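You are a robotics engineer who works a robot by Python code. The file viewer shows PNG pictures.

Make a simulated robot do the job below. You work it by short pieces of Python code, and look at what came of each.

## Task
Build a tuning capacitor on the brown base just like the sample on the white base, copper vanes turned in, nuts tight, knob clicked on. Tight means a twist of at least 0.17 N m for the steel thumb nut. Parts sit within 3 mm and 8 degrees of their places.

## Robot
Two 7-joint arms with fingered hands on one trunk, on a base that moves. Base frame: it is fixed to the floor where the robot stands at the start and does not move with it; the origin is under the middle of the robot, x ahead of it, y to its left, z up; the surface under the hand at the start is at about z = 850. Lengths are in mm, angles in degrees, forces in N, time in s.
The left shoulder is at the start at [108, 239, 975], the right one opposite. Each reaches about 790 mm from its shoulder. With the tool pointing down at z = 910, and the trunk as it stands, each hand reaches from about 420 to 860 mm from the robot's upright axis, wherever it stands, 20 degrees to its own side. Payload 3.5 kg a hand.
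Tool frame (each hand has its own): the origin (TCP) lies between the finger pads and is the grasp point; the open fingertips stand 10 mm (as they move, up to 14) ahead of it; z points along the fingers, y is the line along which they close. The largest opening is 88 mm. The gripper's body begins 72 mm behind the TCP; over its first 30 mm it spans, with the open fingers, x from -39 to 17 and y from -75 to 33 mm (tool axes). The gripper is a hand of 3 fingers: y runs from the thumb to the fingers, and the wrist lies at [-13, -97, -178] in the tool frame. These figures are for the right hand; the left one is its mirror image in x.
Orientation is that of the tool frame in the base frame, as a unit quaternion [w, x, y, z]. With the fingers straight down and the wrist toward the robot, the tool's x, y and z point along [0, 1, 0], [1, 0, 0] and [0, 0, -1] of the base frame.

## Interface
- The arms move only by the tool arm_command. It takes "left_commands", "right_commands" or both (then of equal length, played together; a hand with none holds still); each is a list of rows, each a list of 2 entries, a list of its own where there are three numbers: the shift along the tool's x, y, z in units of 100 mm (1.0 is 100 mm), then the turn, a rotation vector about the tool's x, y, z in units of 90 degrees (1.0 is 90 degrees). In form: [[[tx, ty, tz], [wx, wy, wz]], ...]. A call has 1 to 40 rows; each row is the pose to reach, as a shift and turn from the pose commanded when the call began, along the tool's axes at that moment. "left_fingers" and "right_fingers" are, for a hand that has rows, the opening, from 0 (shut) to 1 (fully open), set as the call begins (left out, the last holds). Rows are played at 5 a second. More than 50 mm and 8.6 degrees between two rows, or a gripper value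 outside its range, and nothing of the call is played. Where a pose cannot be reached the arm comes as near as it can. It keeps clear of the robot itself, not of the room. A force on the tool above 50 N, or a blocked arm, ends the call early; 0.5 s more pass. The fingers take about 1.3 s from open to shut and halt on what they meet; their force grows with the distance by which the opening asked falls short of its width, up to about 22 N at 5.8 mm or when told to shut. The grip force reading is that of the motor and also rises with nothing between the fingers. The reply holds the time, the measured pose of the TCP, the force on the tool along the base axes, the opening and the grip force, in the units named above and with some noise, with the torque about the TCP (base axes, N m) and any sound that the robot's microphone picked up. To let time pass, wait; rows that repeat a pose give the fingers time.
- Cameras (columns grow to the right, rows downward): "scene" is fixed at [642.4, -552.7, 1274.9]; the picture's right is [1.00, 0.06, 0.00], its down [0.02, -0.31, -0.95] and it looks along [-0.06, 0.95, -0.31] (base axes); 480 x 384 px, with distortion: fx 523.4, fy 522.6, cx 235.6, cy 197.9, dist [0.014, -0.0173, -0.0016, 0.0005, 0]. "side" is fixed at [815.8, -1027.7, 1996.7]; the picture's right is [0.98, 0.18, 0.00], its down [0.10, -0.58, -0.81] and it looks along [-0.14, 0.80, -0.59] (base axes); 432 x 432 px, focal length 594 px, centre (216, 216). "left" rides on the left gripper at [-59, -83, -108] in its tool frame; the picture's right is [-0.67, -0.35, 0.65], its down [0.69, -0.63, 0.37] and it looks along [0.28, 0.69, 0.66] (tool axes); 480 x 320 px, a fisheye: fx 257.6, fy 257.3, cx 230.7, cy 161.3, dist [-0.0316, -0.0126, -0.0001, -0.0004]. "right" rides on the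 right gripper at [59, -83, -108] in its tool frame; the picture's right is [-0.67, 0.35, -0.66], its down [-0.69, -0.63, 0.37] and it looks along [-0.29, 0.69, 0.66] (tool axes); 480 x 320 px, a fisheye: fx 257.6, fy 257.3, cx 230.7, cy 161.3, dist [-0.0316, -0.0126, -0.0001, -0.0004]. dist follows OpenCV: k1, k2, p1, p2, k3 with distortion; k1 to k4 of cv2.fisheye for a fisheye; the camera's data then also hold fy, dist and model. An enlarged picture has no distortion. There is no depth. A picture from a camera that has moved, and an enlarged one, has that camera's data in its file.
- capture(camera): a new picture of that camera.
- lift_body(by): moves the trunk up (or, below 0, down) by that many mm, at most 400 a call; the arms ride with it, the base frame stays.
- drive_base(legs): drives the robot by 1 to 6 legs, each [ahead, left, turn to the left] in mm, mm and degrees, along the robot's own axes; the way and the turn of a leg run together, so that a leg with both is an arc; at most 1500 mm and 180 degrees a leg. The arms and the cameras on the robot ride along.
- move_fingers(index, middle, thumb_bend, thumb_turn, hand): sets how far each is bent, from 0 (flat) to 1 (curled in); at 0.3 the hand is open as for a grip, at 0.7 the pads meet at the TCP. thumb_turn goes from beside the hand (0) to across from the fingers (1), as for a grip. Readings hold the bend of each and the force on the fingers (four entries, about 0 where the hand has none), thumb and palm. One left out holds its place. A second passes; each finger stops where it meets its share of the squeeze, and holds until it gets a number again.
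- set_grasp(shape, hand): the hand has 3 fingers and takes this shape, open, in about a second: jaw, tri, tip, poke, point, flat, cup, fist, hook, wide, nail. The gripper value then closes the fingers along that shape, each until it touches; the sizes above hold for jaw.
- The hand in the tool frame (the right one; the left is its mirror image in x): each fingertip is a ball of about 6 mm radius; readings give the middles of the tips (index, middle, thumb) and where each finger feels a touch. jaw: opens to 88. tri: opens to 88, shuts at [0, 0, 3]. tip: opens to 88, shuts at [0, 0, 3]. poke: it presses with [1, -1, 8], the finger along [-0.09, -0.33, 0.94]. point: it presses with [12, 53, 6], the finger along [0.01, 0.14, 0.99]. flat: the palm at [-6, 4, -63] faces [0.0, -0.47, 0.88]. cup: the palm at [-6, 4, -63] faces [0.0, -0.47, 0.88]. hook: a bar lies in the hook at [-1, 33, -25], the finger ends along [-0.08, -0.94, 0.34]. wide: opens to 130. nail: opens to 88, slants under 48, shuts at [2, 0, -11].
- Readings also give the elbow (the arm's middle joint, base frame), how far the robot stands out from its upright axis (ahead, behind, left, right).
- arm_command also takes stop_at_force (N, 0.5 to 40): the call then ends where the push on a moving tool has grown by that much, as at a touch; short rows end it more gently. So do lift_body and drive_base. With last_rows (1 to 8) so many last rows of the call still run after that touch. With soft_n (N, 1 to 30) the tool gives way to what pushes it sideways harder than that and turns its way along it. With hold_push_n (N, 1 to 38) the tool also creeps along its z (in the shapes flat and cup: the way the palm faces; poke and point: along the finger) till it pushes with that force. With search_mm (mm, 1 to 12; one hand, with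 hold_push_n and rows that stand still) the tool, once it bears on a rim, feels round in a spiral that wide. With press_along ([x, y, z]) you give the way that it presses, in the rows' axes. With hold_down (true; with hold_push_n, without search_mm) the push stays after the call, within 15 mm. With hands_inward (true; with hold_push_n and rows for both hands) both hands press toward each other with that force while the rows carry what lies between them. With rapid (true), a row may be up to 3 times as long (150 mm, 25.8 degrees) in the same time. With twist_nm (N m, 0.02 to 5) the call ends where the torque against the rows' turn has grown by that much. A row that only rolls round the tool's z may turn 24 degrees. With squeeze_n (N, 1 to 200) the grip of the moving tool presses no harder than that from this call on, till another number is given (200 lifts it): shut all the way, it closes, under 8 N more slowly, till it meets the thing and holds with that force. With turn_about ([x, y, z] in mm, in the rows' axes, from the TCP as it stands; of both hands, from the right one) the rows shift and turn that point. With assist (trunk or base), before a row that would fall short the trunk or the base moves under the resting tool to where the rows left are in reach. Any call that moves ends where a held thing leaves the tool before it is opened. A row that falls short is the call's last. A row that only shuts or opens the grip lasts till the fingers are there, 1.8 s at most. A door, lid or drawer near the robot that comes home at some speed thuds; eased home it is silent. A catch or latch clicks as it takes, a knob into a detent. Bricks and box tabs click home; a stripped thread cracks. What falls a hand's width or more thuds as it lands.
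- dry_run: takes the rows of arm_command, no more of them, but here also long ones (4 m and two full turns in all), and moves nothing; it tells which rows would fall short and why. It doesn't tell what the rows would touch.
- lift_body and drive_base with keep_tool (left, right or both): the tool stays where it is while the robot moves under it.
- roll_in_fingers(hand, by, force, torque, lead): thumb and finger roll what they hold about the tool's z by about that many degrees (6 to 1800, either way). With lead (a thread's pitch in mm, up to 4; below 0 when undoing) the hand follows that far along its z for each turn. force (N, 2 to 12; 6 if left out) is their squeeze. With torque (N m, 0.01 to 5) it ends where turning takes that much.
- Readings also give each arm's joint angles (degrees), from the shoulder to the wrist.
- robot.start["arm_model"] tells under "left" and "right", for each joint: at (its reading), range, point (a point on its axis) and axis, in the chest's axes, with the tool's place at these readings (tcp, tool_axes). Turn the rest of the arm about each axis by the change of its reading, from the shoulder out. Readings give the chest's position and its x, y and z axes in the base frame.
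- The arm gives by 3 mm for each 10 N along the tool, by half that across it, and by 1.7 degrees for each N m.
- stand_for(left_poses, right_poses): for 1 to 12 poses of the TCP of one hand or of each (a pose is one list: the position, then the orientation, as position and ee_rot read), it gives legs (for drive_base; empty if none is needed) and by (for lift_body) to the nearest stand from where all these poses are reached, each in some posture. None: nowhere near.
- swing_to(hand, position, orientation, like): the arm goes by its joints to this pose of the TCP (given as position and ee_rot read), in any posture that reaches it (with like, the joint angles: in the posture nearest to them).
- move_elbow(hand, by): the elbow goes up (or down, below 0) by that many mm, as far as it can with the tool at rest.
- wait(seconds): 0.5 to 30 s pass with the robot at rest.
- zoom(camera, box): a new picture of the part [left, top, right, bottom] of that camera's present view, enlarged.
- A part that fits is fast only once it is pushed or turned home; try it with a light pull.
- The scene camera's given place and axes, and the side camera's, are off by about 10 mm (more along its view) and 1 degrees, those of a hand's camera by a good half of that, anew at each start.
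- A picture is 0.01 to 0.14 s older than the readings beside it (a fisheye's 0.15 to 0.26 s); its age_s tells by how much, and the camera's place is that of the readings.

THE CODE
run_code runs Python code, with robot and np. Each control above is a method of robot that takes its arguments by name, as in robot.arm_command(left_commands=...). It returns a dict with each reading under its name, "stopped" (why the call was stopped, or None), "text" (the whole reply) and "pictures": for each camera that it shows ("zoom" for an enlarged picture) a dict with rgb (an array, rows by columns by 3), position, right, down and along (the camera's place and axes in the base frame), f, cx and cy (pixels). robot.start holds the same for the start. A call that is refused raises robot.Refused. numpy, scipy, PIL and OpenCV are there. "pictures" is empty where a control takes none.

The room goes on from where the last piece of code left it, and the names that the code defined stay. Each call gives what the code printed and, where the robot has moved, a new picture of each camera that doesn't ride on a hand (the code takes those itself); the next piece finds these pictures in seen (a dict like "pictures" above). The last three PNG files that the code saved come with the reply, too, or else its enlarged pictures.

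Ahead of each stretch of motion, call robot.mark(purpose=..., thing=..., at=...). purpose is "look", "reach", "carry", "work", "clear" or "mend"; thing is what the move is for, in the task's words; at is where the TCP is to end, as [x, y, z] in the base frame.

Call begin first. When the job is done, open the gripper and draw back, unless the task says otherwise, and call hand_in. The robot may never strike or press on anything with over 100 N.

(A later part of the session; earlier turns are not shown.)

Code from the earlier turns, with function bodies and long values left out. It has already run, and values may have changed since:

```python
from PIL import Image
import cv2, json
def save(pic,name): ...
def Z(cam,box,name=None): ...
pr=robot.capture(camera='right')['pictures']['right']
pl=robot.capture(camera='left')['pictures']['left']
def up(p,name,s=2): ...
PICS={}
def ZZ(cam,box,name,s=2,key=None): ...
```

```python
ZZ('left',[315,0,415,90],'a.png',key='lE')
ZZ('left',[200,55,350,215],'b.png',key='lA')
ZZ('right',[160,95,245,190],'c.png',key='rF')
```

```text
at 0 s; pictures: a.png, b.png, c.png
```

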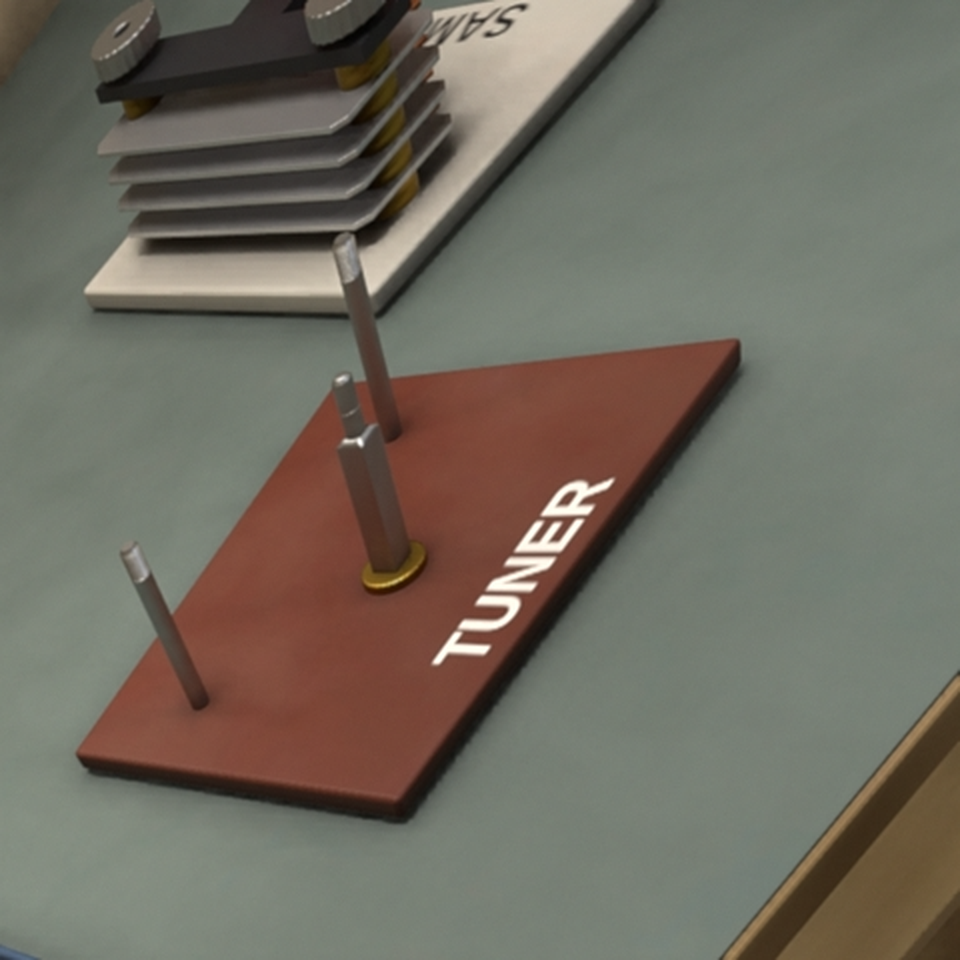

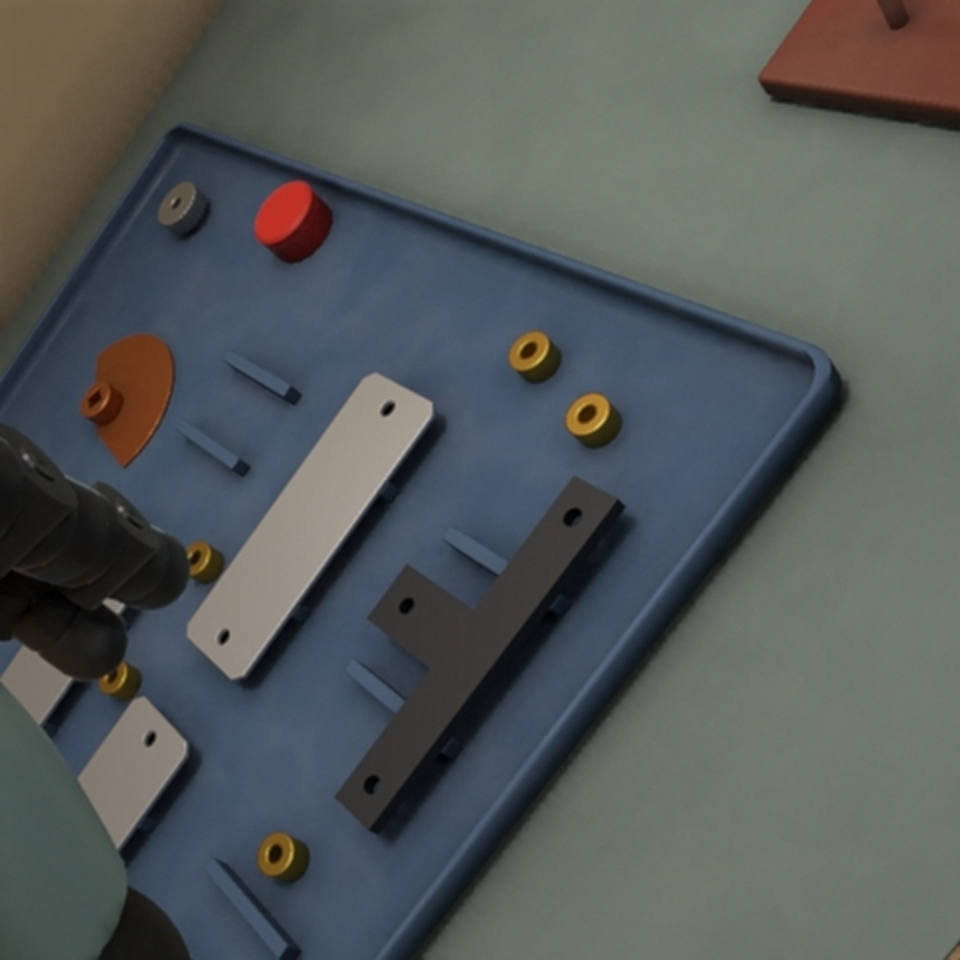

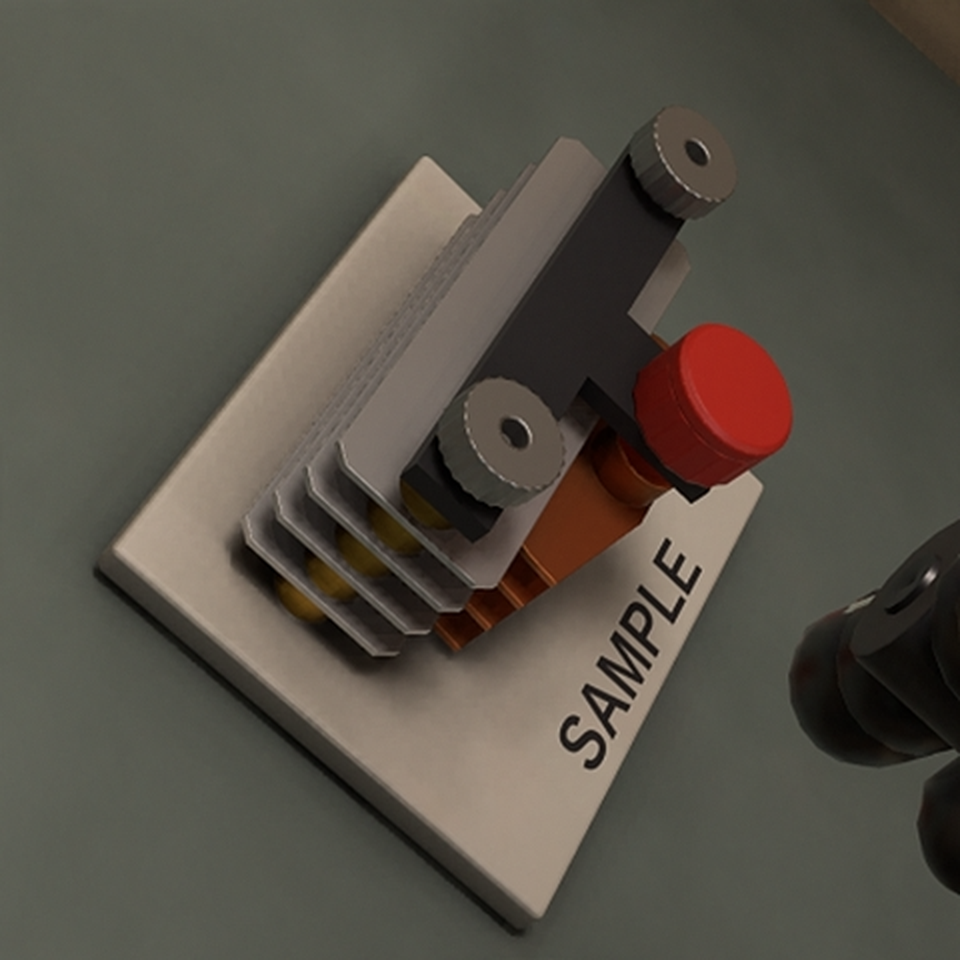

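```python
from scipy.spatial.transform import Rotation as Rot
from scipy.optimize import least_squares
np.set_printoptions(precision=2,suppress=True,linewidth=160)
OBS={
'sdA':dict(S1=(326,616),S2=(484,638),S3=(277,207),S4=(244,44),S5=(430,74),S6=(745,194),S7=(768,323),P1f=(601,289),P1n=(633,530),P2n=(588,184),Bf=(208,283),Bn=(221,525),Bs=(346,398)),
'sdB':dict(P4f=(241,193),P4n=(254,388),V4=(588,190),P2f=(560,392)),
'sdC':dict(V3=(287,194),N2=(663,229),S9=(504,355),S10=(687,405),S8=(167,404),P3f=(177,476),P3n=(219,695),V2=(597,583),V1=(572,781)),
'sdD':dict(K=(306,562),N1=(639,527)),
'sdE':dict(pL=(480,103),pR=(516,414),sh=(344,257)),
'sdF':dict(snL=(200,150),snR=(718,194),sK=(452,278)),
'scA':dict(S1=(365,571),S2=(597,582),S3=(227,218),S4=(162,94),S5=(407,107),S6=(841,185),S7=(907,287),P1f=(677,266),P1n=(782,471),P2n=(634,183),P2f=(553,24),Bf=(147,273),Bn=(201,483),Bs=(355,362),P4n=(165,35)),
'scB':dict(P4f=(177,217),V4=(606,182)),
'scC':dict(V3=(279,135),N2=(737,142),S9=(587,240),S10=(827,268),S8=(189,289),P3f=(222,338),P3n=(343,506),V2=(790,397),V1=(837,554)),
'scD':dict(K=(312,556),N1=(745,519)),
'scE':dict(pL=(465,33),pR=(580,299),sh=(318,161)),
'scF1':dict(snL=(320,106)),
'scF2':dict(snR=(609,110),sK=(241,227)),
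'rE':dict(pL=(504,220),pR=(866,452),sh=(637,425)),
'rF':dict(snL=(516,432),snR=(698,152),sK=(737,388)),
'rA':dict(S1=(526,846),S2=(592,833),Bn=(423,819),Bs=(367,727),Bf=(156,661),P1n=(573,764),P1f=(383,632),S7=(476,644),S6=(364,562),P2n=(275,557),P3n=(499,607),P3f=(304,457),S3=(92,590),S5=(28,459),S8=(223,398),S9=(351,379),S10=(463,425),V2=(551,536),V1=(651,638),N1=(786,719),K=(747,757),N2=(323,288),V3=(58,198)),
'lE':dict(pL=(128,546),pR=(344,239),sh=(343,377)),
'lA':dict(S2=(528,350),S1=(587,414),Bn=(572,517),Bs=(406,605),Bf=(372,784),P1n=(387,408),P1f=(223,637),P2n=(150,738),S3=(275,853),N1=(176,203),K=(284,212),V1=(95,398)),
}
CAMS=['scene','side','right','left']
COR={c:np.zeros(6) for c in CAMS}   # in camera axes: shift mm, rotvec deg
def campose(p,cor=None):
    c=(COR if cor is None else cor)[p['cam']]
    R=np.array([p['right'],p['down'],p['along']]).T
    U,_,Vt=np.linalg.svd(R);R=U@Vt
    return np.array(p['position'])+R@c[:3], R@Rot.from_rotvec(np.radians(c[3:])).as_matrix()
def proj(p,X,cor=None,s=2):
    o,R=campose(p,cor); q=(np.asarray(X,float)-o)@R
    return s*np.stack([p['f']*q[...,0]/q[...,2]+p['cx'],p['f']*q[...,1]/q[...,2]+p['cy']],-1)
def ray(p,uv,cor=None,s=2):
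    o,R=campose(p,cor); d=R@np.array([(uv[0]/s-p['cx'])/p['f'],(uv[1]/s-p['cy'])/p['f'],1.]); return o,d/np.linalg.norm(d)
def atz(p,uv,z,s=2):
    o,d=ray(p,uv,s=s); return o+d*(z-o[2])/d[2]
def tri(lst):
    A=np.zeros((3,3));b=np.zeros(3)
    for p,uv in lst:
        o,d=ray(p,uv);M=np.eye(3)-np.outer(d,d);A+=M;b+=M@o
    return np.linalg.solve(A,b)
names=sorted({n for o in OBS.values() for n in o})
PT={n:tri([(PICS[k],o[n]) for k,o in OBS.items() if n in o]) for n in names}
def BA(extra=None,verbose=True):
    global COR,PT
    names=sorted({n for o in OBS.values() for n in o})
    for n in names:
        if n not in PT: PT[n]=tri([(PICS[k],o[n]) for k,o in OBS.items() if n in o])
    def un(x):
        return {c:x[6*i:6*i+6] for i,c in enumerate(CAMS)},{n:x[24+3*i:27+3*i] for i,n in enumerate(names)}
    def res(x):
        cor,pt=un(x);r=[]
        for k,o in OBS.items():
            ns=list(o); r+=list(((proj(PICS[k],np.array([pt[n] for n in ns]),cor)-np.array([o[n] for n in ns]))/1.0).ravel())
        for c in CAMS:
            s=(1 if c in('scene','side') else 0.55)
            r+=list(cor[c][:3]/(np.array([6,6,10])*s))+list(cor[c][3:]/(0.7*s))
        S=[pt['S%d'%i][2] for i in range(1,11)]
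        r+=list((np.array(S)-np.mean(S))/0.1)
        S=[pt['P%d%s'%(i,e)][2] for i in range(1,5) for e in 'fn']
        r+=list((np.array(S)-np.mean(S))/0.1)
        r+=[(pt['pL'][2]-pt['pR'][2])/0.1,(pt['snL'][2]-pt['snR'][2])/0.2]
        if extra: r+=list(extra(cor,pt))
        return np.array(r)
    x0=np.concatenate([COR[c] for c in CAMS]+[PT[n] for n in names])
    s=least_squares(res,x0,loss='soft_l1',f_scale=2)
    COR,pt=un(s.x);PT.update(pt)
    if verbose:
        print('cost',s.cost,len(s.fun))
        for c in CAMS: print(c,COR[c])
        for k,o in OBS.items():
            e={n:np.round(proj(PICS[k],PT[n])-o[n],1) for n in o}
            print(k,'rms',np.sqrt(np.mean([v@v for v in e.values()])).round(2),{n:v for n,v in e.items() if np.hypot(*v)>2})
BA()
for n in names: print(n,PT[n])
d=lambda a,b:np.linalg.norm(PT[a]-PT[b])
print(d('pL','pR'),d('Bf','Bn'),[d('P%df'%i,'P%dn'%i) for i in range(1,5)],d('snL','snR'))
```

```text
cost 45.26249434636661 268
scene [ 8.53 -0.95 27.88  0.05  0.31  0.04]
side [-8.53  2.23 -3.32 -0.31 -0.01  0.2 ]
right [ 2.94 -1.76  8.63  0.7   0.12  0.31]
left [ 1.12  3.   -8.14  0.39 -0.35 -0.14]
sdA rms 0.41 {}
sdB rms 0.19 {}
sdC rms 0.58 {}
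sdD rms 1.28 {}
sdE rms 0.93 {}
sdF rms 0.87 {}
scA rms 0.39 {}
scB rms 0.1 {}
scC rms 0.46 {}
scD rms 1.96 {'K': array([-0.6,  2.7])}
scE rms 1.06 {}
scF1 rms 0.63 {}
scF2 rms 0.86 {}
rE rms 0.51 {}
rF rms 1.35 {}
rA rms 1.14 {'K': array([ 1.9, -1.4])}
lE rms 0.78 {}
lA rms 0.76 {}
Bf [510.06 505.85 872.24]
Bn [533.2  400.91 872.14]
Bs [555.71 460.86 872.27]
K [772.01 398.77 874.81]
N1 [854.7  432.45 870.46]
N2 [803.83 806.29 870.13]
P1f [614.77 527.06 868.17]
P1n [637.9  422.13 868.2 ]
P2f [581.01 680.56 868.19]
P2n [604.04 575.82 868.17]
P3f [674.92 652.61 868.19]
P3n [698.04 547.81 868.17]
P4f [470.4  772.57 868.18]
P4n [493.52 667.44 868.18]
S1 [565.26 374.5  867.24]
S10 [815.7  715.21 867.24]
S2 [606.38 372.24 867.27]
S3 [520.87 551.08 867.26]
S4 [497.54 629.32 867.25]
S5 [552.31 623.24 867.28]
S6 [647.45 579.58 867.24]
S7 [661.08 520.38 867.24]
S8 [667.86 690.19 867.24]
S9 [761.72 732.97 867.24]
V1 [795.15 522.54 869.52]
V2 [796.08 616.84 869.57]
V3 [691.07 808.52 869.12]
V4 [575.39 776.02 878.08]
pL [593.63 223.61 937.71]
pR [619.57 119.36 937.7 ]
sK [764.58   0.87 946.46]
sh [572.79 162.96 939.67]
snL [709.35  32.45 942.31]
snR [816.59  37.89 942.41]
107.43397962512789 107.45990778566426 [np.float64(107.45604989678363), np.float64(107.24207915315704), np.float64(107.32263206062136), np.float64(107.64812807238351)] 107.38143127583686
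at 0 s; pictures: none, as the robot has not moved
```

```python
ZZ('scene',[62,72,142,136],None,key='scH')
ZZ('side',[105,165,177,237],None,key='sdH')
ZZ('side',[115,100,187,172],None,key='sdHL')
def Rq(q): return Rot.from_quat([q[1],q[2],q[3],q[0]]).as_matrix()
def tips(r,h): return np.array(r[h+'_position'])+np.array(r[h+'_fingertips'])@Rq(r[h+'_ee_rot']).T
from PIL import ImageDraw
def overlay(p,name,pts=(),balls=(),lines=(),s=2):
    im=Image.fromarray(p['rgb']); im=im.resize((im.width*s,im.height*s),Image.LANCZOS); d=ImageDraw.Draw(im)
    o,R=campose(p)
    for X in pts:
        u,v=proj(p,X,s=s); d.line([u-5,v,u+5,v],fill=(0,255,0)); d.line([u,v-5,u,v+5],fill=(0,255,0))
    for X,rad in balls:
        X=np.array(X);w=X-o;D=np.linalg.norm(w);w/=D;a=np.cross(w,[0.3,0.2,1]);a/=np.linalg.norm(a);b=np.cross(w,a)
        t=np.linspace(0,2*np.pi,40);C=X+rad*(np.outer(np.cos(t),a)+np.outer(np.sin(t),b))
        d.line([tuple(q) for q in proj(p,C,s=s)],fill=(255,255,0))
    for L in lines:
        d.line([tuple(q) for q in proj(p,np.array(L),s=s)],fill=(0,255,255))
    im.save(name)
st=robot.start
B=[(t,6) for t in list(tips(st,'right'))+list(tips(st,'left'))]
overlay(PICS['scH'],'a.png',balls=B);overlay(PICS['sdH'],'b.png',balls=B);overlay(PICS['sdHL'],'c.png',balls=B)
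```

```text
at 0 s; pictures: a.png, b.png, c.png
```

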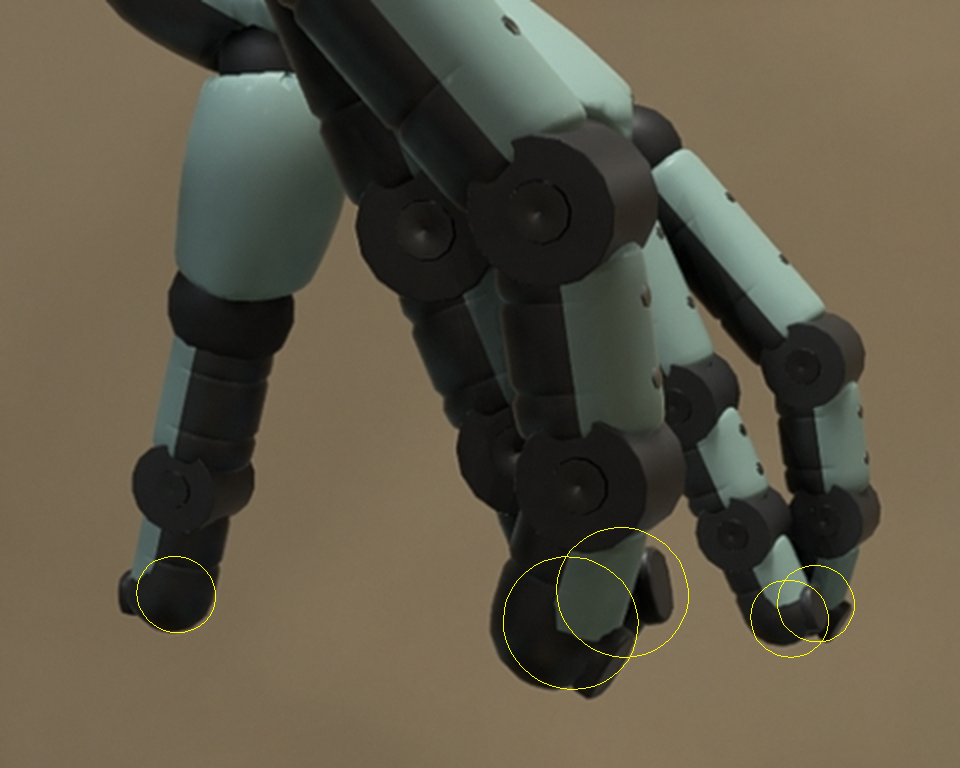

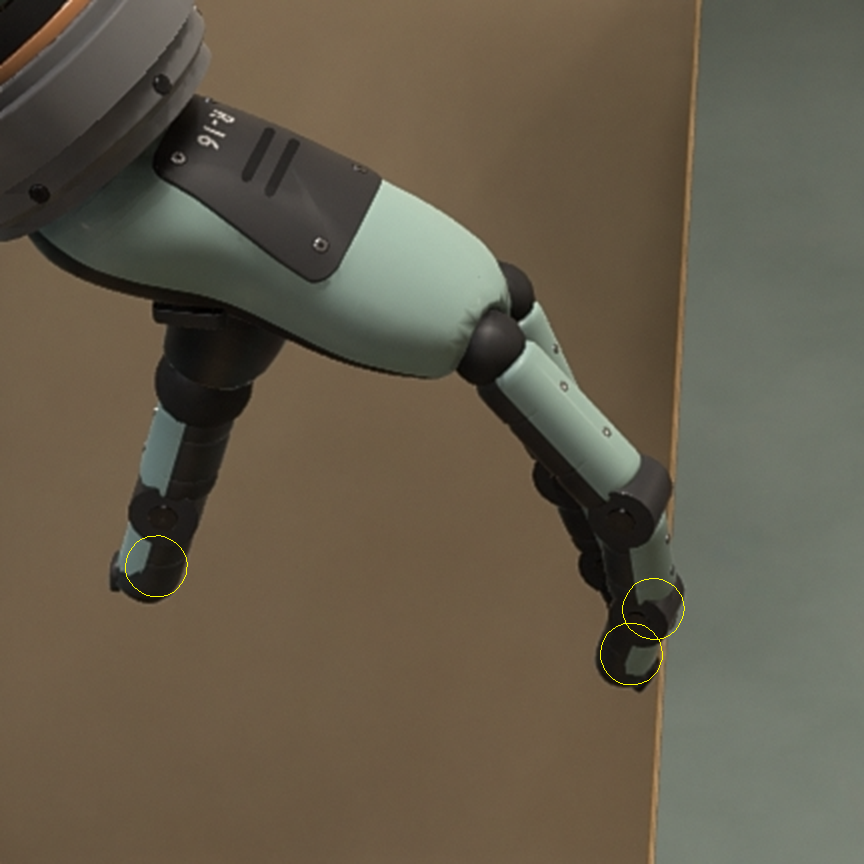

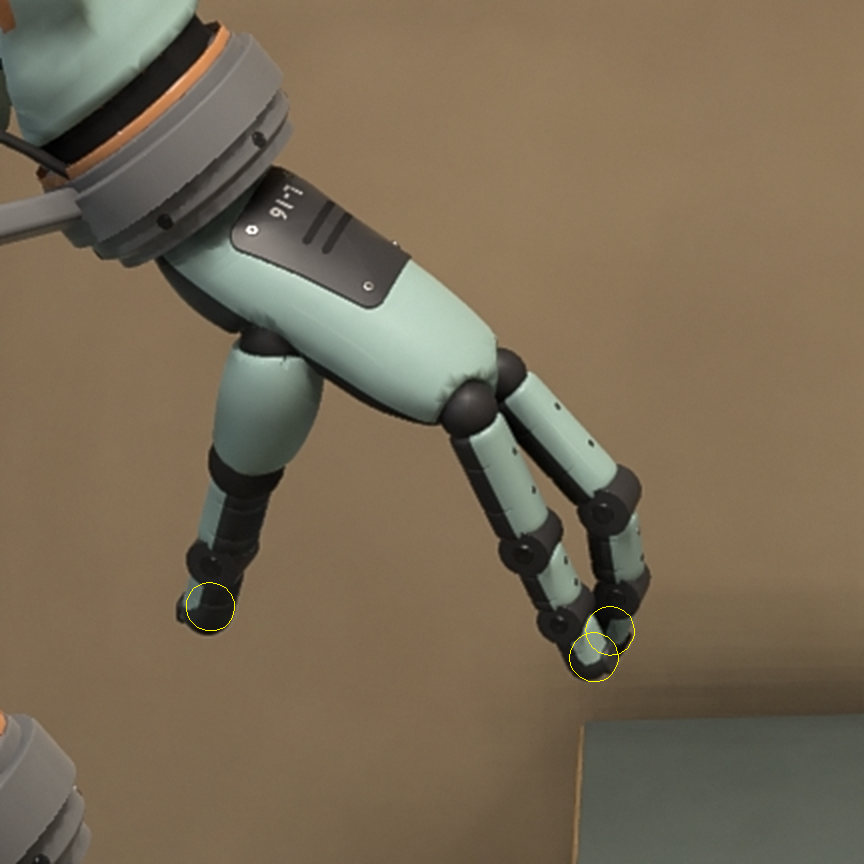

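```python
ZZ('side',[140,140,350,380],None,key='sdAll')
def ortho(keys,x0,x1,y0,y1,z,res=0.5):
    # picture: right = -y, up = +x (as the robot sees it)
    xs=np.arange(x1,x0,-res);ys=np.arange(y1,y0,-res)
    X,Y=np.meshgrid(xs,ys,indexing='ij');P=np.stack([X,Y,np.full_like(X,z)],-1)
    out=np.zeros(X.shape+(3,),np.uint8)
    for k in keys:
        p=PICS[k] if isinstance(k,str) else k
        uv=(proj(p,P,s=1)-0.5).astype(np.float32);h,w=p['rgb'].shape[:2]
        m=(uv[...,0]>=0)&(uv[...,0]<w-1)&(uv[...,1]>=0)&(uv[...,1]<h-1)
        im=cv2.remap(p['rgb'],uv[...,0],uv[...,1],cv2.INTER_CUBIC);out[m]=im[m]
    return out
o=ortho(['sdAll','sdA','sdB','sdC','sdD','sdE','sdF'],330,930,-80,900,866,res=0.7)
im=Image.fromarray(o);d=ImageDraw.Draw(im)
for n,X in PT.items(): d.text(((900-X[1])/0.7+8,(930-X[0])/0.7-14),n,fill=(255,255,0))
for x in range(400,930,100): d.line([0,(930-x)/.7,12,(930-x)/.7]); d.text((14,(930-x)/.7-5),str(x))
for y in range(0,900,100): d.line([(900-y)/.7,0,(900-y)/.7,12]); d.text(((900-y)/.7,14),str(y))
im.save('a.png')
def hz(p,uv,X):
    # height where the ray passes the vertical through X
    o,dd=ray(p,uv);t=((np.array(X[:2])-o[:2])@dd[:2])/(dd[:2]@dd[:2]);return (o+t*dd)[2]
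def wid(p,du,X):
    o,R=campose(p);return du/2*((np.array(X)-o)@R[:,2])/p['f']
sA=PICS['scA'];sE=PICS['scE']
print('spacer dia',wid(sA,90,PT['S1']),'hole',wid(sA,37,PT['S1']),'h',PT['S1'][2]-hz(sA,(365,622),PT['S1']))
print('post dia',wid(sA,39,PT['pL']),wid(sE,36,PT['pR']),'plate hole',wid(sA,38,PT['P1n']),'bridge hole',wid(sA,37,PT['Bn']))
print('base top',hz(sE,(578,700),PT['pR']),hz(sE,(467,392),PT['pL']),'collar top',hz(sE,(324,537),PT['sh']),'square top',hz(sE,(319,270),PT['sh']),'step',hz(sE,(319,222),PT['sh']),'thread start',hz(sE,(580,367),PT['pR']))
print('square w',wid(sE,48,PT['sh']),'round',wid(sE,30,PT['sh']),'collar',wid(sE,102,PT['sh']))
sD=PICS['scD']
print('hub',wid(sD,101,PT['V1']),'hole',wid(sD,44,PT['V1']),'hub h',PT['V1'][2]-hz(sD,(358,388),PT['V1']),'knob',wid(sD,181,PT['K']),'nut',wid(sD,139,PT['N1']),'nut h',PT['N1'][2]-hz(sD,(745,570),PT['N1']))
print('table edge',[atz(PICS['sdAll'],uv,855,s=1) for uv in [(0,0)]])
ps=robot.start['pictures']['side'];ps['cam']='side'
for uv in [(163,160),(157,260),(150,405)]: print(atz(ps,uv,855,s=1))
```

```text
spacer dia 15.868247650126918 hole 6.523612922829955 h 9.768922159585713
post dia 5.7103563371693715 5.774113453311883 plate hole 6.978802161952756 bridge hole 6.692291644623687
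base top 864.0255542821362 864.2039657970458 collar top 867.6668396269242 square top 919.3672622555459 step 928.4366841234825 thread start 925.4035149327651
square w 8.166747307539202 round 5.1042170672120015 collar 17.354338028520804
hub 20.11162149027799 hole 8.761498471012194 hub h 10.147202681350564 knob 32.20942223414791 nut 25.451430461217466 nut h 10.056454444632891
table edge [array([ 94.12, 927.47, 855.  ])]
[278.71 804.98 855.  ]
[401.16 247.5  855.  ]
[ 513.03 -243.85  855.  ]
at 0 s; pictures: a.png
```

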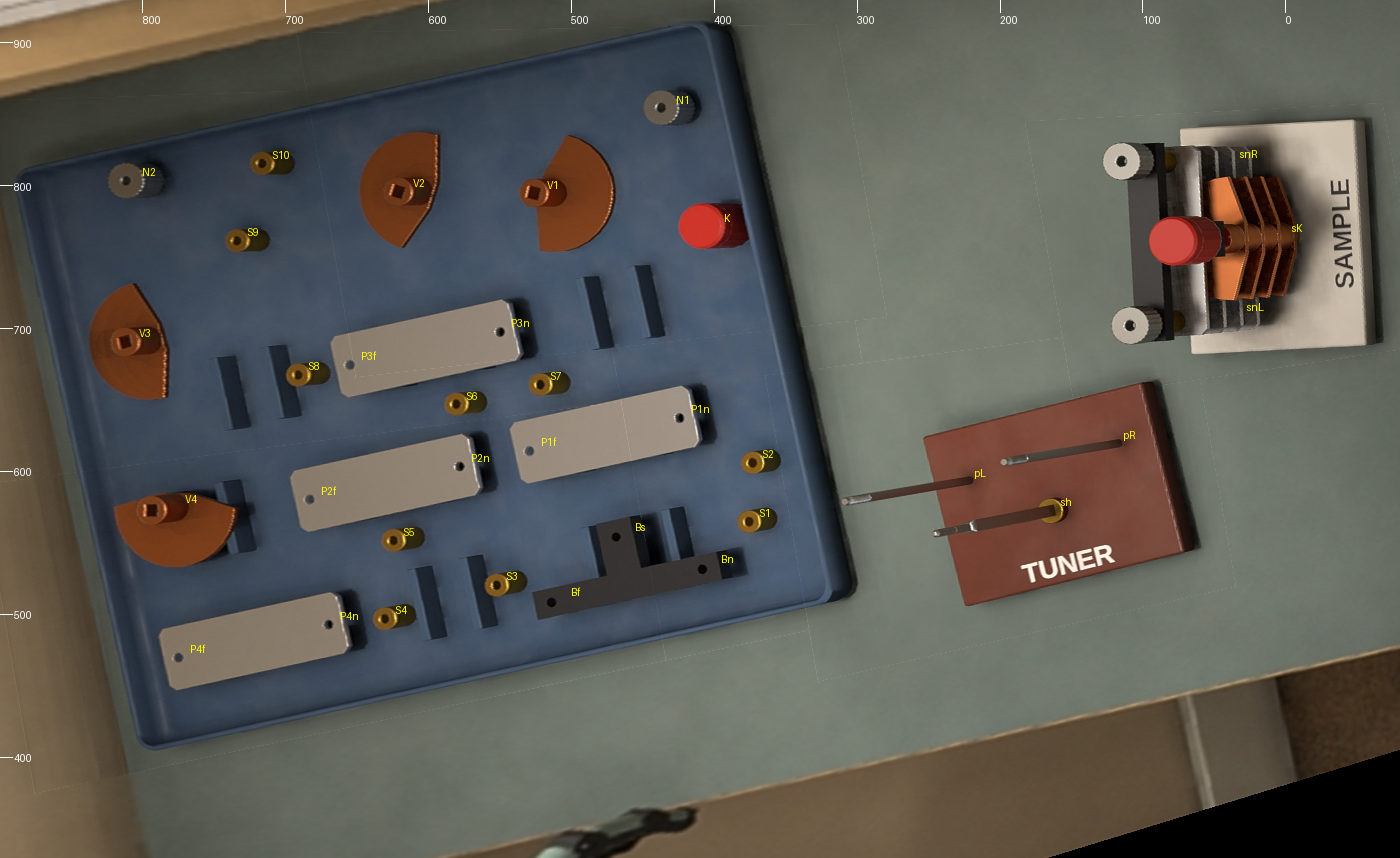

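```python
def Ryaw(yaw):
    # fingers down; yaw = direction of the tool's y (thumb to fingers) in the base frame
    a=np.radians(yaw);y=np.array([np.cos(a),np.sin(a),0]);z=np.array([0,0,-1.]);return np.array([np.cross(y,z),y,z]).T
def qof(R):
    q=Rot.from_matrix(R).as_quat();q=np.array([q[3],q[0],q[1],q[2]]);return q
def pose(X,yaw): return [float(v) for v in X]+[float(v) for v in qof(Ryaw(yaw))]
P=lambda n,z=None:np.array([PT[n][0],PT[n][1],PT[n][2] if z is None else z])
mid=lambda a,b:(PT[a]+PT[b])/2
sets={'all':[pose(P('pR',880),14),pose(P('pR',970),14),pose(P('N2'),25),pose(P('N1'),5),pose(P('V3'),12),pose(mid('P4f','P4n'),12),pose(P('S10'),20),pose(P('S4'),12),pose(P('S1'),12)],
 'near':[pose(P('pR',880),14),pose(P('pR',970),14),pose(P('N1'),5),pose(P('S4'),12),pose(P('S1'),12),pose(P('V2'),20)],
 'N2':[pose(P('N2'),25)],'N2pR':[pose(P('N2'),35),pose(P('pR',950),-20)]}
for k,v in sets.items():
    for h in ('left','right'):
        try:
            r=robot.stand_for(**{h+'_poses':v}); print(k,h,r['text'])
        except robot.Refused as e: print(k,h,'refused',e)
up(robot.start['pictures']['side'],'a.png')
```

```text
all left legs: [[75.0, 375.0, 0.0], [0.0, 0.0, -60.0]]
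by: 200.0
all right legs: None
by: None
near left legs: [[75.0, 225.0, 0.0], [0.0, 0.0, -30.0]]
by: 100.0
near right legs: [[75.0, 525.0, 0.0], [0.0, 0.0, 15.0]]
by: 0.0
N2 left legs: [[75.0, 375.0, 0.0], [0.0, 0.0, -30.0]]
by: 0.0
N2 right legs: [[150.0, 300.0, 0.0], [0.0, 0.0, 90.0]]
by: 0.0
N2pR left legs: [[75.0, 450.0, 0.0], [0.0, 0.0, -60.0]]
by: 0.0
N2pR right legs: [[150.0, 300.0, 0.0], [0.0, 0.0, 90.0]]
by: 0.0
at 0 s; pictures: scene, side, a.png
```

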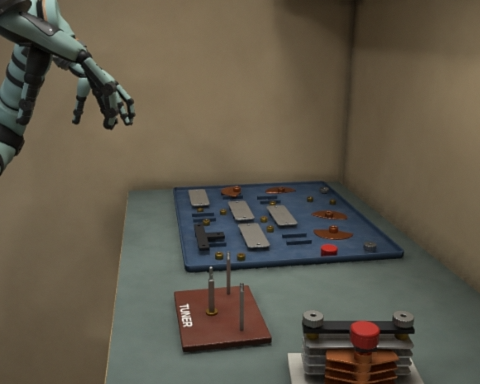

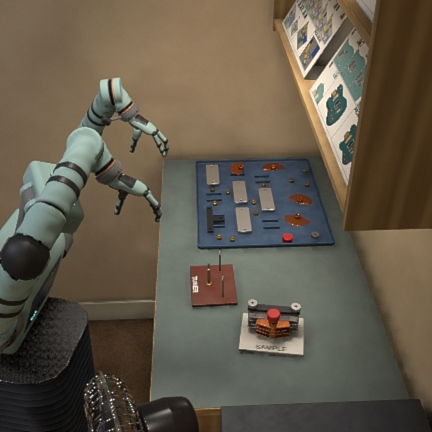

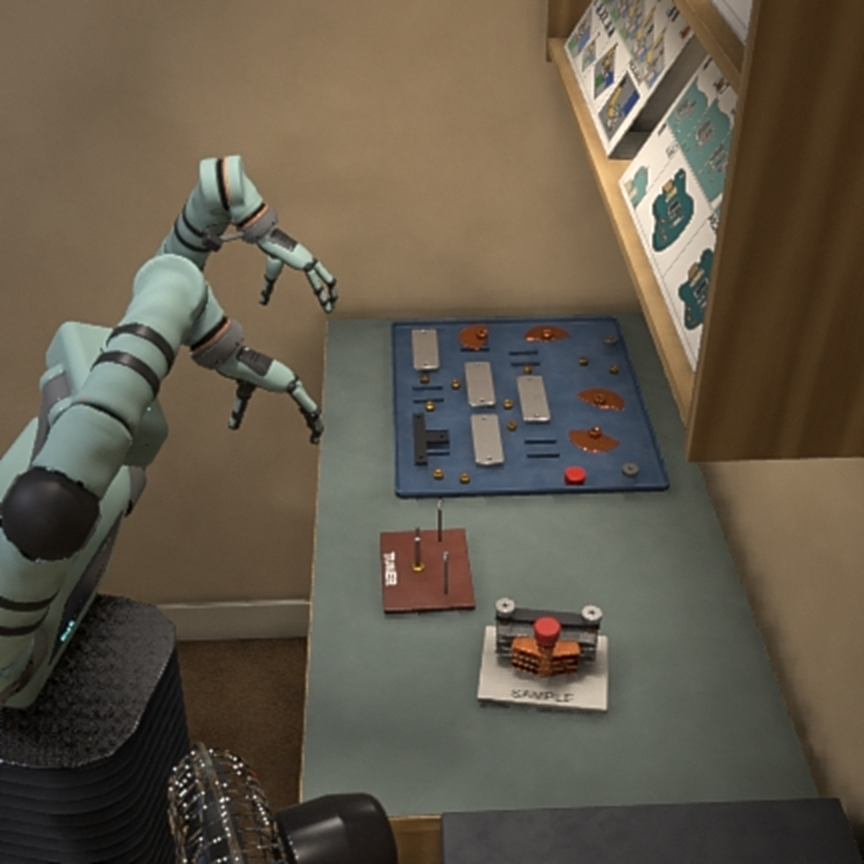

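```python
TH=np.radians(12.4);U=np.array([np.cos(TH),np.sin(TH),0]);V=np.array([-np.sin(TH),np.cos(TH),0])
uv_=lambda X:np.array([X@U,X@V,X[2]])
print('wall foot',uv_(atz(ps,(185,640),0)),uv_(atz(ps,(303,636),0)))
print('table corners',uv_(atz(ps,(328,319),855)),uv_(atz(ps,(640,316),855)),uv_(atz(ps,(815,795),855)),uv_(atz(ps,(303,812),855)))
# rack: far end of its lower front edge meets about the wall; near end
for zz in (1150,1200,1250,1300,1350):
    print(zz,uv_(atz(ps,(548,58),zz)),uv_(atz(ps,(690,460),zz)))
AM=robot.start['arm_model']
def FK(h,q):
    m=AM[h];R=np.eye(3);t=np.zeros(3);pts=[];axs=[]
    for i in range(7):
        p=np.array(m['point'][i]);a=np.array(m['axis'][i]);a/=np.linalg.norm(a)
        pts.append(R@p+t);axs.append(R@a)
        Ri=Rot.from_rotvec(a*np.radians(q[i]-m['at'][i])).as_matrix()
        t=R@(p-Ri@p)+t;R=R@Ri
    return R@np.array(m['tcp'])+t,R@np.array(m['tool_axes']).T,np.array(pts),np.array(axs)
for h in('left','right'):
    X,R,pts,axs=FK(h,AM[h]['at']);C=np.array(st['chest position']);CA=np.array(st['chest axes']).T
    print(h,C+CA@X);print(C+pts@CA.T);print(axs@CA.T)
print(robot.dry_run(left_commands=[[[-1.0,2.0,2.0],[0,0,0]]])['text'])
```

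```text
wall foot [ 74.01 748.02   0.  ] [343.88 748.73   0.  ]
table corners [448.68 729.79 855.  ] [1030.9   713.91  855.  ] [1037.  -353.5  855. ] [ 452.22 -351.15  855.  ]
1150 [ 909.87 1278.42 1150.  ] [ 909.99 -102.27 1150.  ]
1200 [ 889.65 1133.12 1200.  ] [ 889.76 -166.06 1200.  ]
1250 [ 869.43  987.82 1250.  ] [ 869.54 -229.84 1250.  ]
1300 [ 849.21  842.52 1300.  ] [ 849.31 -293.62 1300.  ]
1350 [ 828.99  697.22 1350.  ] [ 829.08 -357.41 1350.  ]
left [ 335.82  445.91 1106.25]
[[ 119.19  173.38  965.98]
 [ 108.35  239.19  975.91]
 [  97.52  327.52  990.95]
 [  86.92  531.43 1050.83]
 [ 135.96  526.07 1133.12]
 [ 238.49  458.42 1283.85]
 [ 271.69  458.45 1239.99]]
[[-0.11 -0.96 -0.27]
 [ 0.43  0.2  -0.88]
 [ 0.12 -0.98 -0.17]
 [ 0.85  0.19 -0.49]
 [-0.53  0.35 -0.78]
 [-0.96 -0.25 -0.1 ]
 [-0.6  -0.    0.8 ]]
right [ 425.41   44.62 1175.09]
[[ 119.19 -172.63  966.07]
 [ 136.35 -228.37  999.91]
 [ 182.35 -239.74 1076.75]
 [ 290.25 -237.62 1260.21]
 [ 312.31 -156.34 1306.07]
 [ 328.3    31.74 1352.75]
 [ 361.4    31.76 1308.93]]
[[ 0.11 -0.96  0.27]
 [ 0.85 -0.05 -0.52]
 [ 0.51 -0.13  0.85]
 [-0.86 -0.05  0.51]
 [ 0.08  0.97  0.24]
 [-0.1   0.7  -0.71]
 [ 0.6   0.   -0.8 ]]
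every row is in reach
left fingertips at the last pose, as now bent (base frame): [[586.0, 341.0, 902.0], [587.0, 355.0, 901.0], [487.0, 346.0, 903.0]]
at 0 s; pictures: scene, side
```

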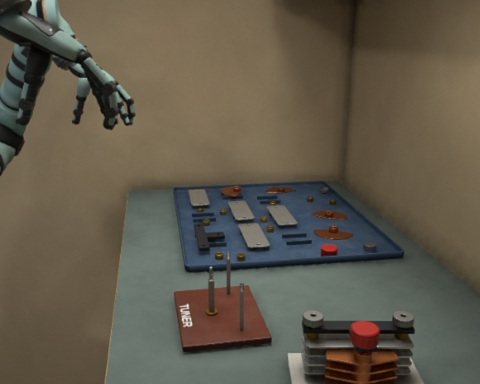

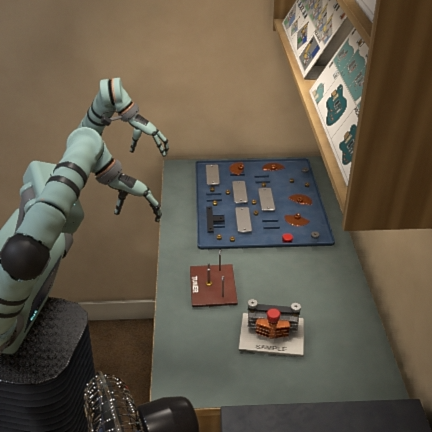

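```python
import time
def mkfk(h):
    m=AM[h];Pp=np.array(m['point']);A=np.array(m['axis']);A/=np.linalg.norm(A,axis=1)[:,None]
    K=np.array([[[0,-a[2],a[1]],[a[2],0,-a[0]],[-a[1],a[0],0]] for a in A]);K2=K@K
    q0=np.array(m['at']);tcp=np.array(m['tcp']);T=np.array(m['tool_axes']).T;u,_,vt=np.linalg.svd(T);T=u@vt
    def fk(Q):
        n=len(Q);R=np.tile(np.eye(3),(n,1,1));t=np.zeros((n,3));pts=np.zeros((n,7,3));axs=np.zeros((n,7,3))
        for i in range(7):
            pts[:,i]=R@Pp[i]+t;axs[:,i]=R@A[i]
            th=np.radians(Q[:,i]-q0[i]);Ri=np.eye(3)+np.sin(th)[:,None,None]*K[i]+(1-np.cos(th))[:,None,None]*K2[i]
            t=np.einsum('nij,nj->ni',R,Pp[i]-Ri@Pp[i])+t;R=R@Ri
        return R@tcp+t,R@T,pts,axs
    return fk
FKS={h:mkfk(h) for h in('left','right')};LIM={h:np.array(AM[h]['range']) for h in FKS}
def ikbatch(h,Xs,Rs,Q,it=60,margin=0):
    fk=FKS[h];lo,hi=LIM[h][:,0]+margin,LIM[h][:,1]-margin
    for k in range(it):
        X,R,pts,axs=fk(Q)
        e=np.concatenate([(Xs-X)/300,Rot.from_matrix(Rs@R.transpose(0,2,1)).as_rotvec()],1)
        J=np.concatenate([np.cross(axs,X[:,None]-pts)/300,axs],2).transpose(0,2,1)
        dq=np.einsum('nji,nj->ni',J,np.linalg.solve(J@J.transpose(0,2,1)+1e-3*np.eye(6),e[...,None])[...,0])
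        dq=np.degrees(dq);dq*=np.minimum(1,25/(np.abs(dq).max(1)+1e-9))[:,None]
        Q=np.clip(Q+dq,lo,hi)
    X,R,pts,axs=fk(Q)
    ok=(np.linalg.norm(Xs-X,axis=1)<1)&(np.linalg.norm(Rot.from_matrix(Rs@R.transpose(0,2,1)).as_rotvec(),axis=1)<0.01)
    return Q,ok,pts
rng=np.random.default_rng(0)
def chest(x,y,hd,lift,pitch):
    Rz=Rot.from_euler('z',hd,degrees=True).as_matrix();Ry=Rot.from_euler('y',pitch,degrees=True).as_matrix()
    return np.array([x,y,0])+Rz@np.array([229*np.sin(np.radians(pitch)),0,979+lift]),Rz@Ry
def solve(h,C,CA,targets,n=40):
    Xs=np.repeat(np.array([(np.array(X)-C)@CA for X,R in targets]),n,0);Rs=np.repeat(np.array([CA.T@R for X,R in targets]),n,0)
    Q=rng.uniform(LIM[h][:,0]*0.7,LIM[h][:,1]*0.7,(len(Xs),7))
    Q,ok,pts=ikbatch(h,Xs,Rs,Q,it=40)
    W=C+pts@CA.T
    mg=np.minimum(Q-LIM[h][:,0],LIM[h][:,1]-Q).min(1)
    el=W[:,3];elc=pts[:,3]
    good=ok&(el@V<660)&(el[:,2]>1000)&((np.abs(elc[:,1])>230)|(elc[:,0]>200))
    mg=np.where(good,mg,-1).reshape(len(targets),n);b=mg.argmax(1)
    return mg.max(1),Q.reshape(len(targets),n,7)[np.arange(len(b)),b],el.reshape(len(targets),n,3)[np.arange(len(b)),b]
TG={'pR_lo':(P('pR',880),14),'pR_hi':(P('pR',970),14),'pL_hi':(P('pL',970),14),'N2':(P('N2'),25),'N1':(P('N1'),5),'V3':(P('V3'),25),'P4':(mid('P4f','P4n'),12),'S4':(P('S4'),12),'S4h':(P('S4',960),12),'S3':(P('S3'),12),'S1':(P('S1'),12),
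 'B+':(mid('Bf','Bn'),102),'B-':(mid('Bf','Bn'),-78),'b+':(P('sh',950),104),'b-':(P('sh',950),-76)}
T=[(X,Ryaw(y)) for X,y in TG.values()]
print(list(TG))
t0=time.time()
for lift,pitch in[(0,22),(100,22),(200,22),(100,0),(200,0),(300,0)]:
    for (u0,v0,hd) in[(155,250,0),(155,300,-20),(155,350,-40),(155,350,-60)]:
        xy=u0*U+v0*V;C,CA=chest(xy[0],xy[1],hd,lift,pitch)
        m,Q,el=solve('left',C,CA,T)
        print(lift,pitch,(u0,v0,hd),m.round().astype(int))
print(time.time()-t0)
```

```text
['pR_lo', 'pR_hi', 'pL_hi', 'N2', 'N1', 'V3', 'P4', 'S4', 'S4h', 'S3', 'S1', 'B+', 'B-', 'b+', 'b-']
0 22 (155, 250, 0) [23 28 25 55 51 24  4 -1  2 -1  8 17 15 -1 46]
0 22 (155, 300, -20) [30 23 16 44  1 42  1 -1 -1 -1  3 11 -1  4 32]
0 22 (155, 350, -40) [30 17 19 45 45 -1  6 -1 -1 -1 -1  0 -1  2 22]
0 22 (155, 350, -60) [14 15  0 33 43 29 26  7 14 -1 -1 -1  5  9 15]
100 22 (155, 250, 0) [30 28 26 57 64 36  2 -1 -1 -1  2 20 16 19 40]
100 22 (155, 300, -20) [34 20 24 38 56 41  1 -1 -1 -1  3  6 -1 28 26]
100 22 (155, 350, -40) [22 31  0 27 47 30  5 -1 -1 -1 -1  4 -1 27 16]
100 22 (155, 350, -60) [14 17  0 33 41 34 15  1  7 -1 -1 -1  4 14  7]
200 22 (155, 250, 0) [21 25 30 50 59 32 10  0 -1  5 13 24  3 17 40]
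200 22 (155, 300, -20) [31 34 24 67 61 40  6 -1 -1 -1 -1 13  8 35 27]
200 22 (155, 350, -40) [10 27 13 64 51 45  8 -1 -1 -1 -1  7  3 35 17]
200 22 (155, 350, -60) [ 5 17 -1 48 48 32 24  6  1  0 -1 -1  7 34  7]
100 0 (155, 250, 0) [20 24 40 -1 -1 35 17 -1  9  9 25 29 29 -1 49]
100 0 (155, 300, -20) [31 38 37 50 53 37  4 -1 -1 -1 14 27 15  6 49]
100 0 (155, 350, -40) [23 29 34 40 69 36 -1 -1 -1 -1  4 16  5 24 37]
100 0 (155, 350, -60) [21 31 15 29 46 19 11 -1 -1 -1 -1  7  3 21 23]
200 0 (155, 250, 0) [13 18 33 -1 -1 56 13  2  6 -1 33 21 37 -1 44]
200 0 (155, 300, -20) [31 33 33 40 43 41 12  6 -1  0 22 33  7  9 49]
200 0 (155, 350, -40) [30 29 15 61 67 36  6 -1 -1 -1 13 23 13 26 38]
200 0 (155, 350, -60) [24  9 15 42 57 33 18  4 -1 -1  1 11  8 41 21]
300 0 (155, 250, 0) [-1 12 34 -1 -1 36 38 31 19 31 46 27 50 -1 39]
300 0 (155, 300, -20) [22 27 30 -1 -1 64 25 19  4 20 36 22 35 -1 57]
300 0 (155, 350, -40) [34 32 18 45 51 48 19 13 -1 13 27 26 26 34 46]
300 0 (155, 350, -60) [36 24 13 42 66 45 25 14  1  9 16 24 21 47 29]
10.056456327438354
at 0 s; pictures: none, as the robot has not moved
```

```python
print(list(TG))
for lift,pitch in[(280,22),(350,22),(280,10),(350,10),(280,0),(350,0)]:
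    for (u0,v0,hd) in[(110,300,-10),(110,350,-30),(110,400,-50),(140,330,-25),(140,380,-40)]:
        xy=u0*U+v0*V;C,CA=chest(xy[0],xy[1],hd,lift,pitch)
        m,Q,el=solve('left',C,CA,T,n=60)
        print(lift,pitch,(u0,v0,hd),m.round().astype(int))
print(robot.dry_run(left_commands=[[[3.5,4.6,2.3],[0,0,0]]])['text'])
```

```text
['pR_lo', 'pR_hi', 'pL_hi', 'N2', 'N1', 'V3', 'P4', 'S4', 'S4h', 'S3', 'S1', 'B+', 'B-', 'b+', 'b-']
280 22 (110, 300, -10) [25 31 24 23 34 69 20 13  0  3 28 29 27 -1 50]
280 22 (110, 350, -30) [37 24 24 48 62 61 17  9 -1  7 18 27 20 39 38]
280 22 (110, 400, -50) [32 25 15 46 69 52 21 10 -1  6 13 22 20 38 29]
280 22 (140, 330, -25) [32 32 20 58 69 55 16  6 -1  4 16 24 16 37 35]
280 22 (140, 380, -40) [31 29 13 62 67 52 15  5 -1  2 12 19 14 36 29]
350 22 (110, 300, -10) [18 28 35 -1 -1 60 32 25 10 25 40 32 39 -1 55]
350 22 (110, 350, -30) [37 33 29 23 46 66 29 21  7 19 31 38 31 40 45]
350 22 (110, 400, -50) [45 31 26 19 57 54 28 22  6 19 25 32 30 44 36]
350 22 (140, 330, -25) [33 32 25 41 56 66 27 19  4 17 29 35 28 35 42]
350 22 (140, 380, -40) [37 30 24 48 64 54 26 18  2 15 25 31 25 45 37]
280 10 (110, 300, -10) [14 25 34 -1 -1 59 27  3  8 22 38 39 39 -1 53]
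280 10 (110, 350, -30) [37 37 24 28 37 66 20 13  0 13 28 38 27 16 50]
280 10 (110, 400, -50) [37 27  8 41 56 52 19 10 -1 10 21 30 24 39 40]
280 10 (140, 330, -25) [33 32 23 43 48 61 17 11 -1 11 25 35 25 27 47]
280 10 (140, 380, -40) [37 27 22 55 61 55 14  6 -1  7 21 30 20 32 41]
350 10 (110, 300, -10) [-1 17 39 -1 -1 43 38 32 18 34 50 33 50 -1 45]
350 10 (110, 350, -30) [31 38 35 -1 -1 62 27 26  9 26 40 39 39 -1 58]
350 10 (110, 400, -50) [42 40 31 -1 38 54 30 23  7 22 33 41 34 39 48]
350 10 (140, 330, -25) [27 34 31 -1 22 67 29 23  7 23 38 35 36 -1 55]
350 10 (140, 380, -40) [38 37 30 36 45 55 25 20  4 20 34 41 31 27 49]
280 0 (110, 300, -10) [-1  7 37 -1 -1 43 17 -1  9 31 48 34 50 -1 45]
280 0 (110, 350, -30) [27 37 31 -1 -1 66 17 11  6 20 38 40 36 -1 63]
280 0 (110, 400, -50) [45 38 24 33 37 52 18 12  0 13 29 39 28 -1 51]
280 0 (140, 330, -25) [25 33 28 -1 -1 66 21 16  2 15 34 35 33 -1 59]
280 0 (140, 380, -40) [38 38 24 46 42 54 15 10 -1  0 30 31 26 -1 53]
350 0 (110, 300, -10) [-1 -1 37 -1 -1 -1 37 40 26 43 50 37 61 -1 38]
350 0 (110, 350, -30) [-1 31 44 -1 -1 53 31 30 15 32 50 39 48 -1 60]
350 0 (110, 400, -50) [32 44 37 -1 -1 50 27 21  9 26 41 39 40 -1 59]
350 0 (140, 330, -25) [-1 28 38 -1 -1 59 33 28 12 30 47 39 44 -1 57]
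350 0 (140, 380, -40) [13 38 36  9 -1 54 23 23  7 25 42 43 38 -1 61]
left hand would fall short: row 1 (row 1: the arm is stretched; short by 284.0 mm and 0.0 degrees; no clear posture reaches the last pose from here; it does with the base 212.0 mm ahead and 212.0 to the left; with assist the robot looks for a place from which the rows are in reach)
left fingertips at the last pose, as now bent (base frame): [[847.0, 791.0, 873.0], [848.0, 805.0, 872.0], [748.0, 796.0, 874.0]]
at 0 s; pictures: scene, side
```

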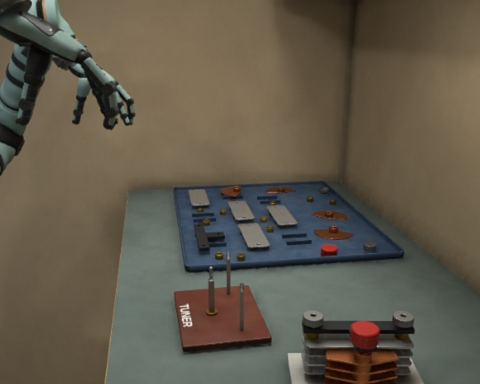

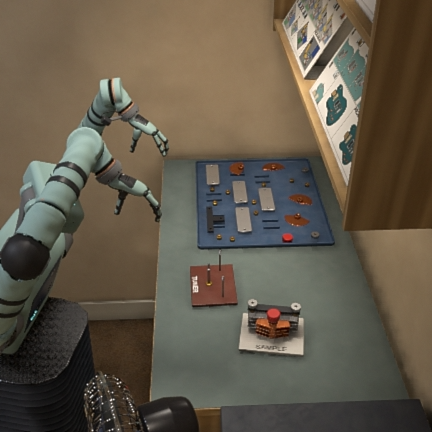

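```python
robot.mark(purpose='reach',thing='first brass spacer',at=[606,372,900])
r=robot.lift_body(by=290);print(r['text'])
```

```text
time_s: 4.1
left_position: [339.4, 448.0, 1391.0]
left_ee_rot: [0.001, 0.708, 0.706, 0.0]
left_force: [-0.1, 0.9, 0.6]
left_ft_torque: [-0.01, 0.03, 0.01]
left_width: 87.7
left_finger_force: 0.0
left_shape: jaw
left_bend: [0.3, 0.3, 0.3, 0.97]
left_finger forces: [0.0, 0.0, 0.0, 0.0, 0.1, 0.0]
left_fingertips: [[-4.6, 49.3, 3.1], [8.3, 50.2, 2.9], [0.0, -50.3, 1.0]]
left_joint angles: [-28.5, 105.6, 71.8, 99.1, 139.8, -112.1, 55.6]
left_elbow: [26.5, 526.8, 1392.1]
right_position: [429.5, 46.3, 1460.2]
right_ee_rot: [-0.001, 0.707, 0.707, -0.001]
right_force: [-0.1, 0.2, 0.5]
right_ft_torque: [0.0, -0.01, -0.02]
right_width: 87.5
right_finger_force: 0.0
right_shape: jaw
right_bend: [0.3, 0.3, 0.3, 0.97]
right_finger forces: [0.0, 0.1, 0.0, 0.1, 0.1, 0.0]
right_fingertips: [[5.3, 49.9, 2.3], [-9.3, 49.2, 2.7], [0.0, -49.7, 0.8]]
right_joint angles: [145.3, 34.5, -94.1, 71.8, -99.6, 101.5, -145.9]
right_elbow: [206.5, -216.3, 1569.3]
trunk travel left (down, up): [-365.0, 90.0]
robot x, y, heading: [-1.7, 1.9, 0.1]
stands out: [493.0, 230.0, 594.0, 294.0]
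chest position: [-21.2, 2.6, 1288.1]
chest axes: [[0.9997, -0.0001, -0.0254], [0.0, 1.0, -0.002], [0.0254, 0.002, 0.9997]]
at 4 s; pictures: scene, side
```

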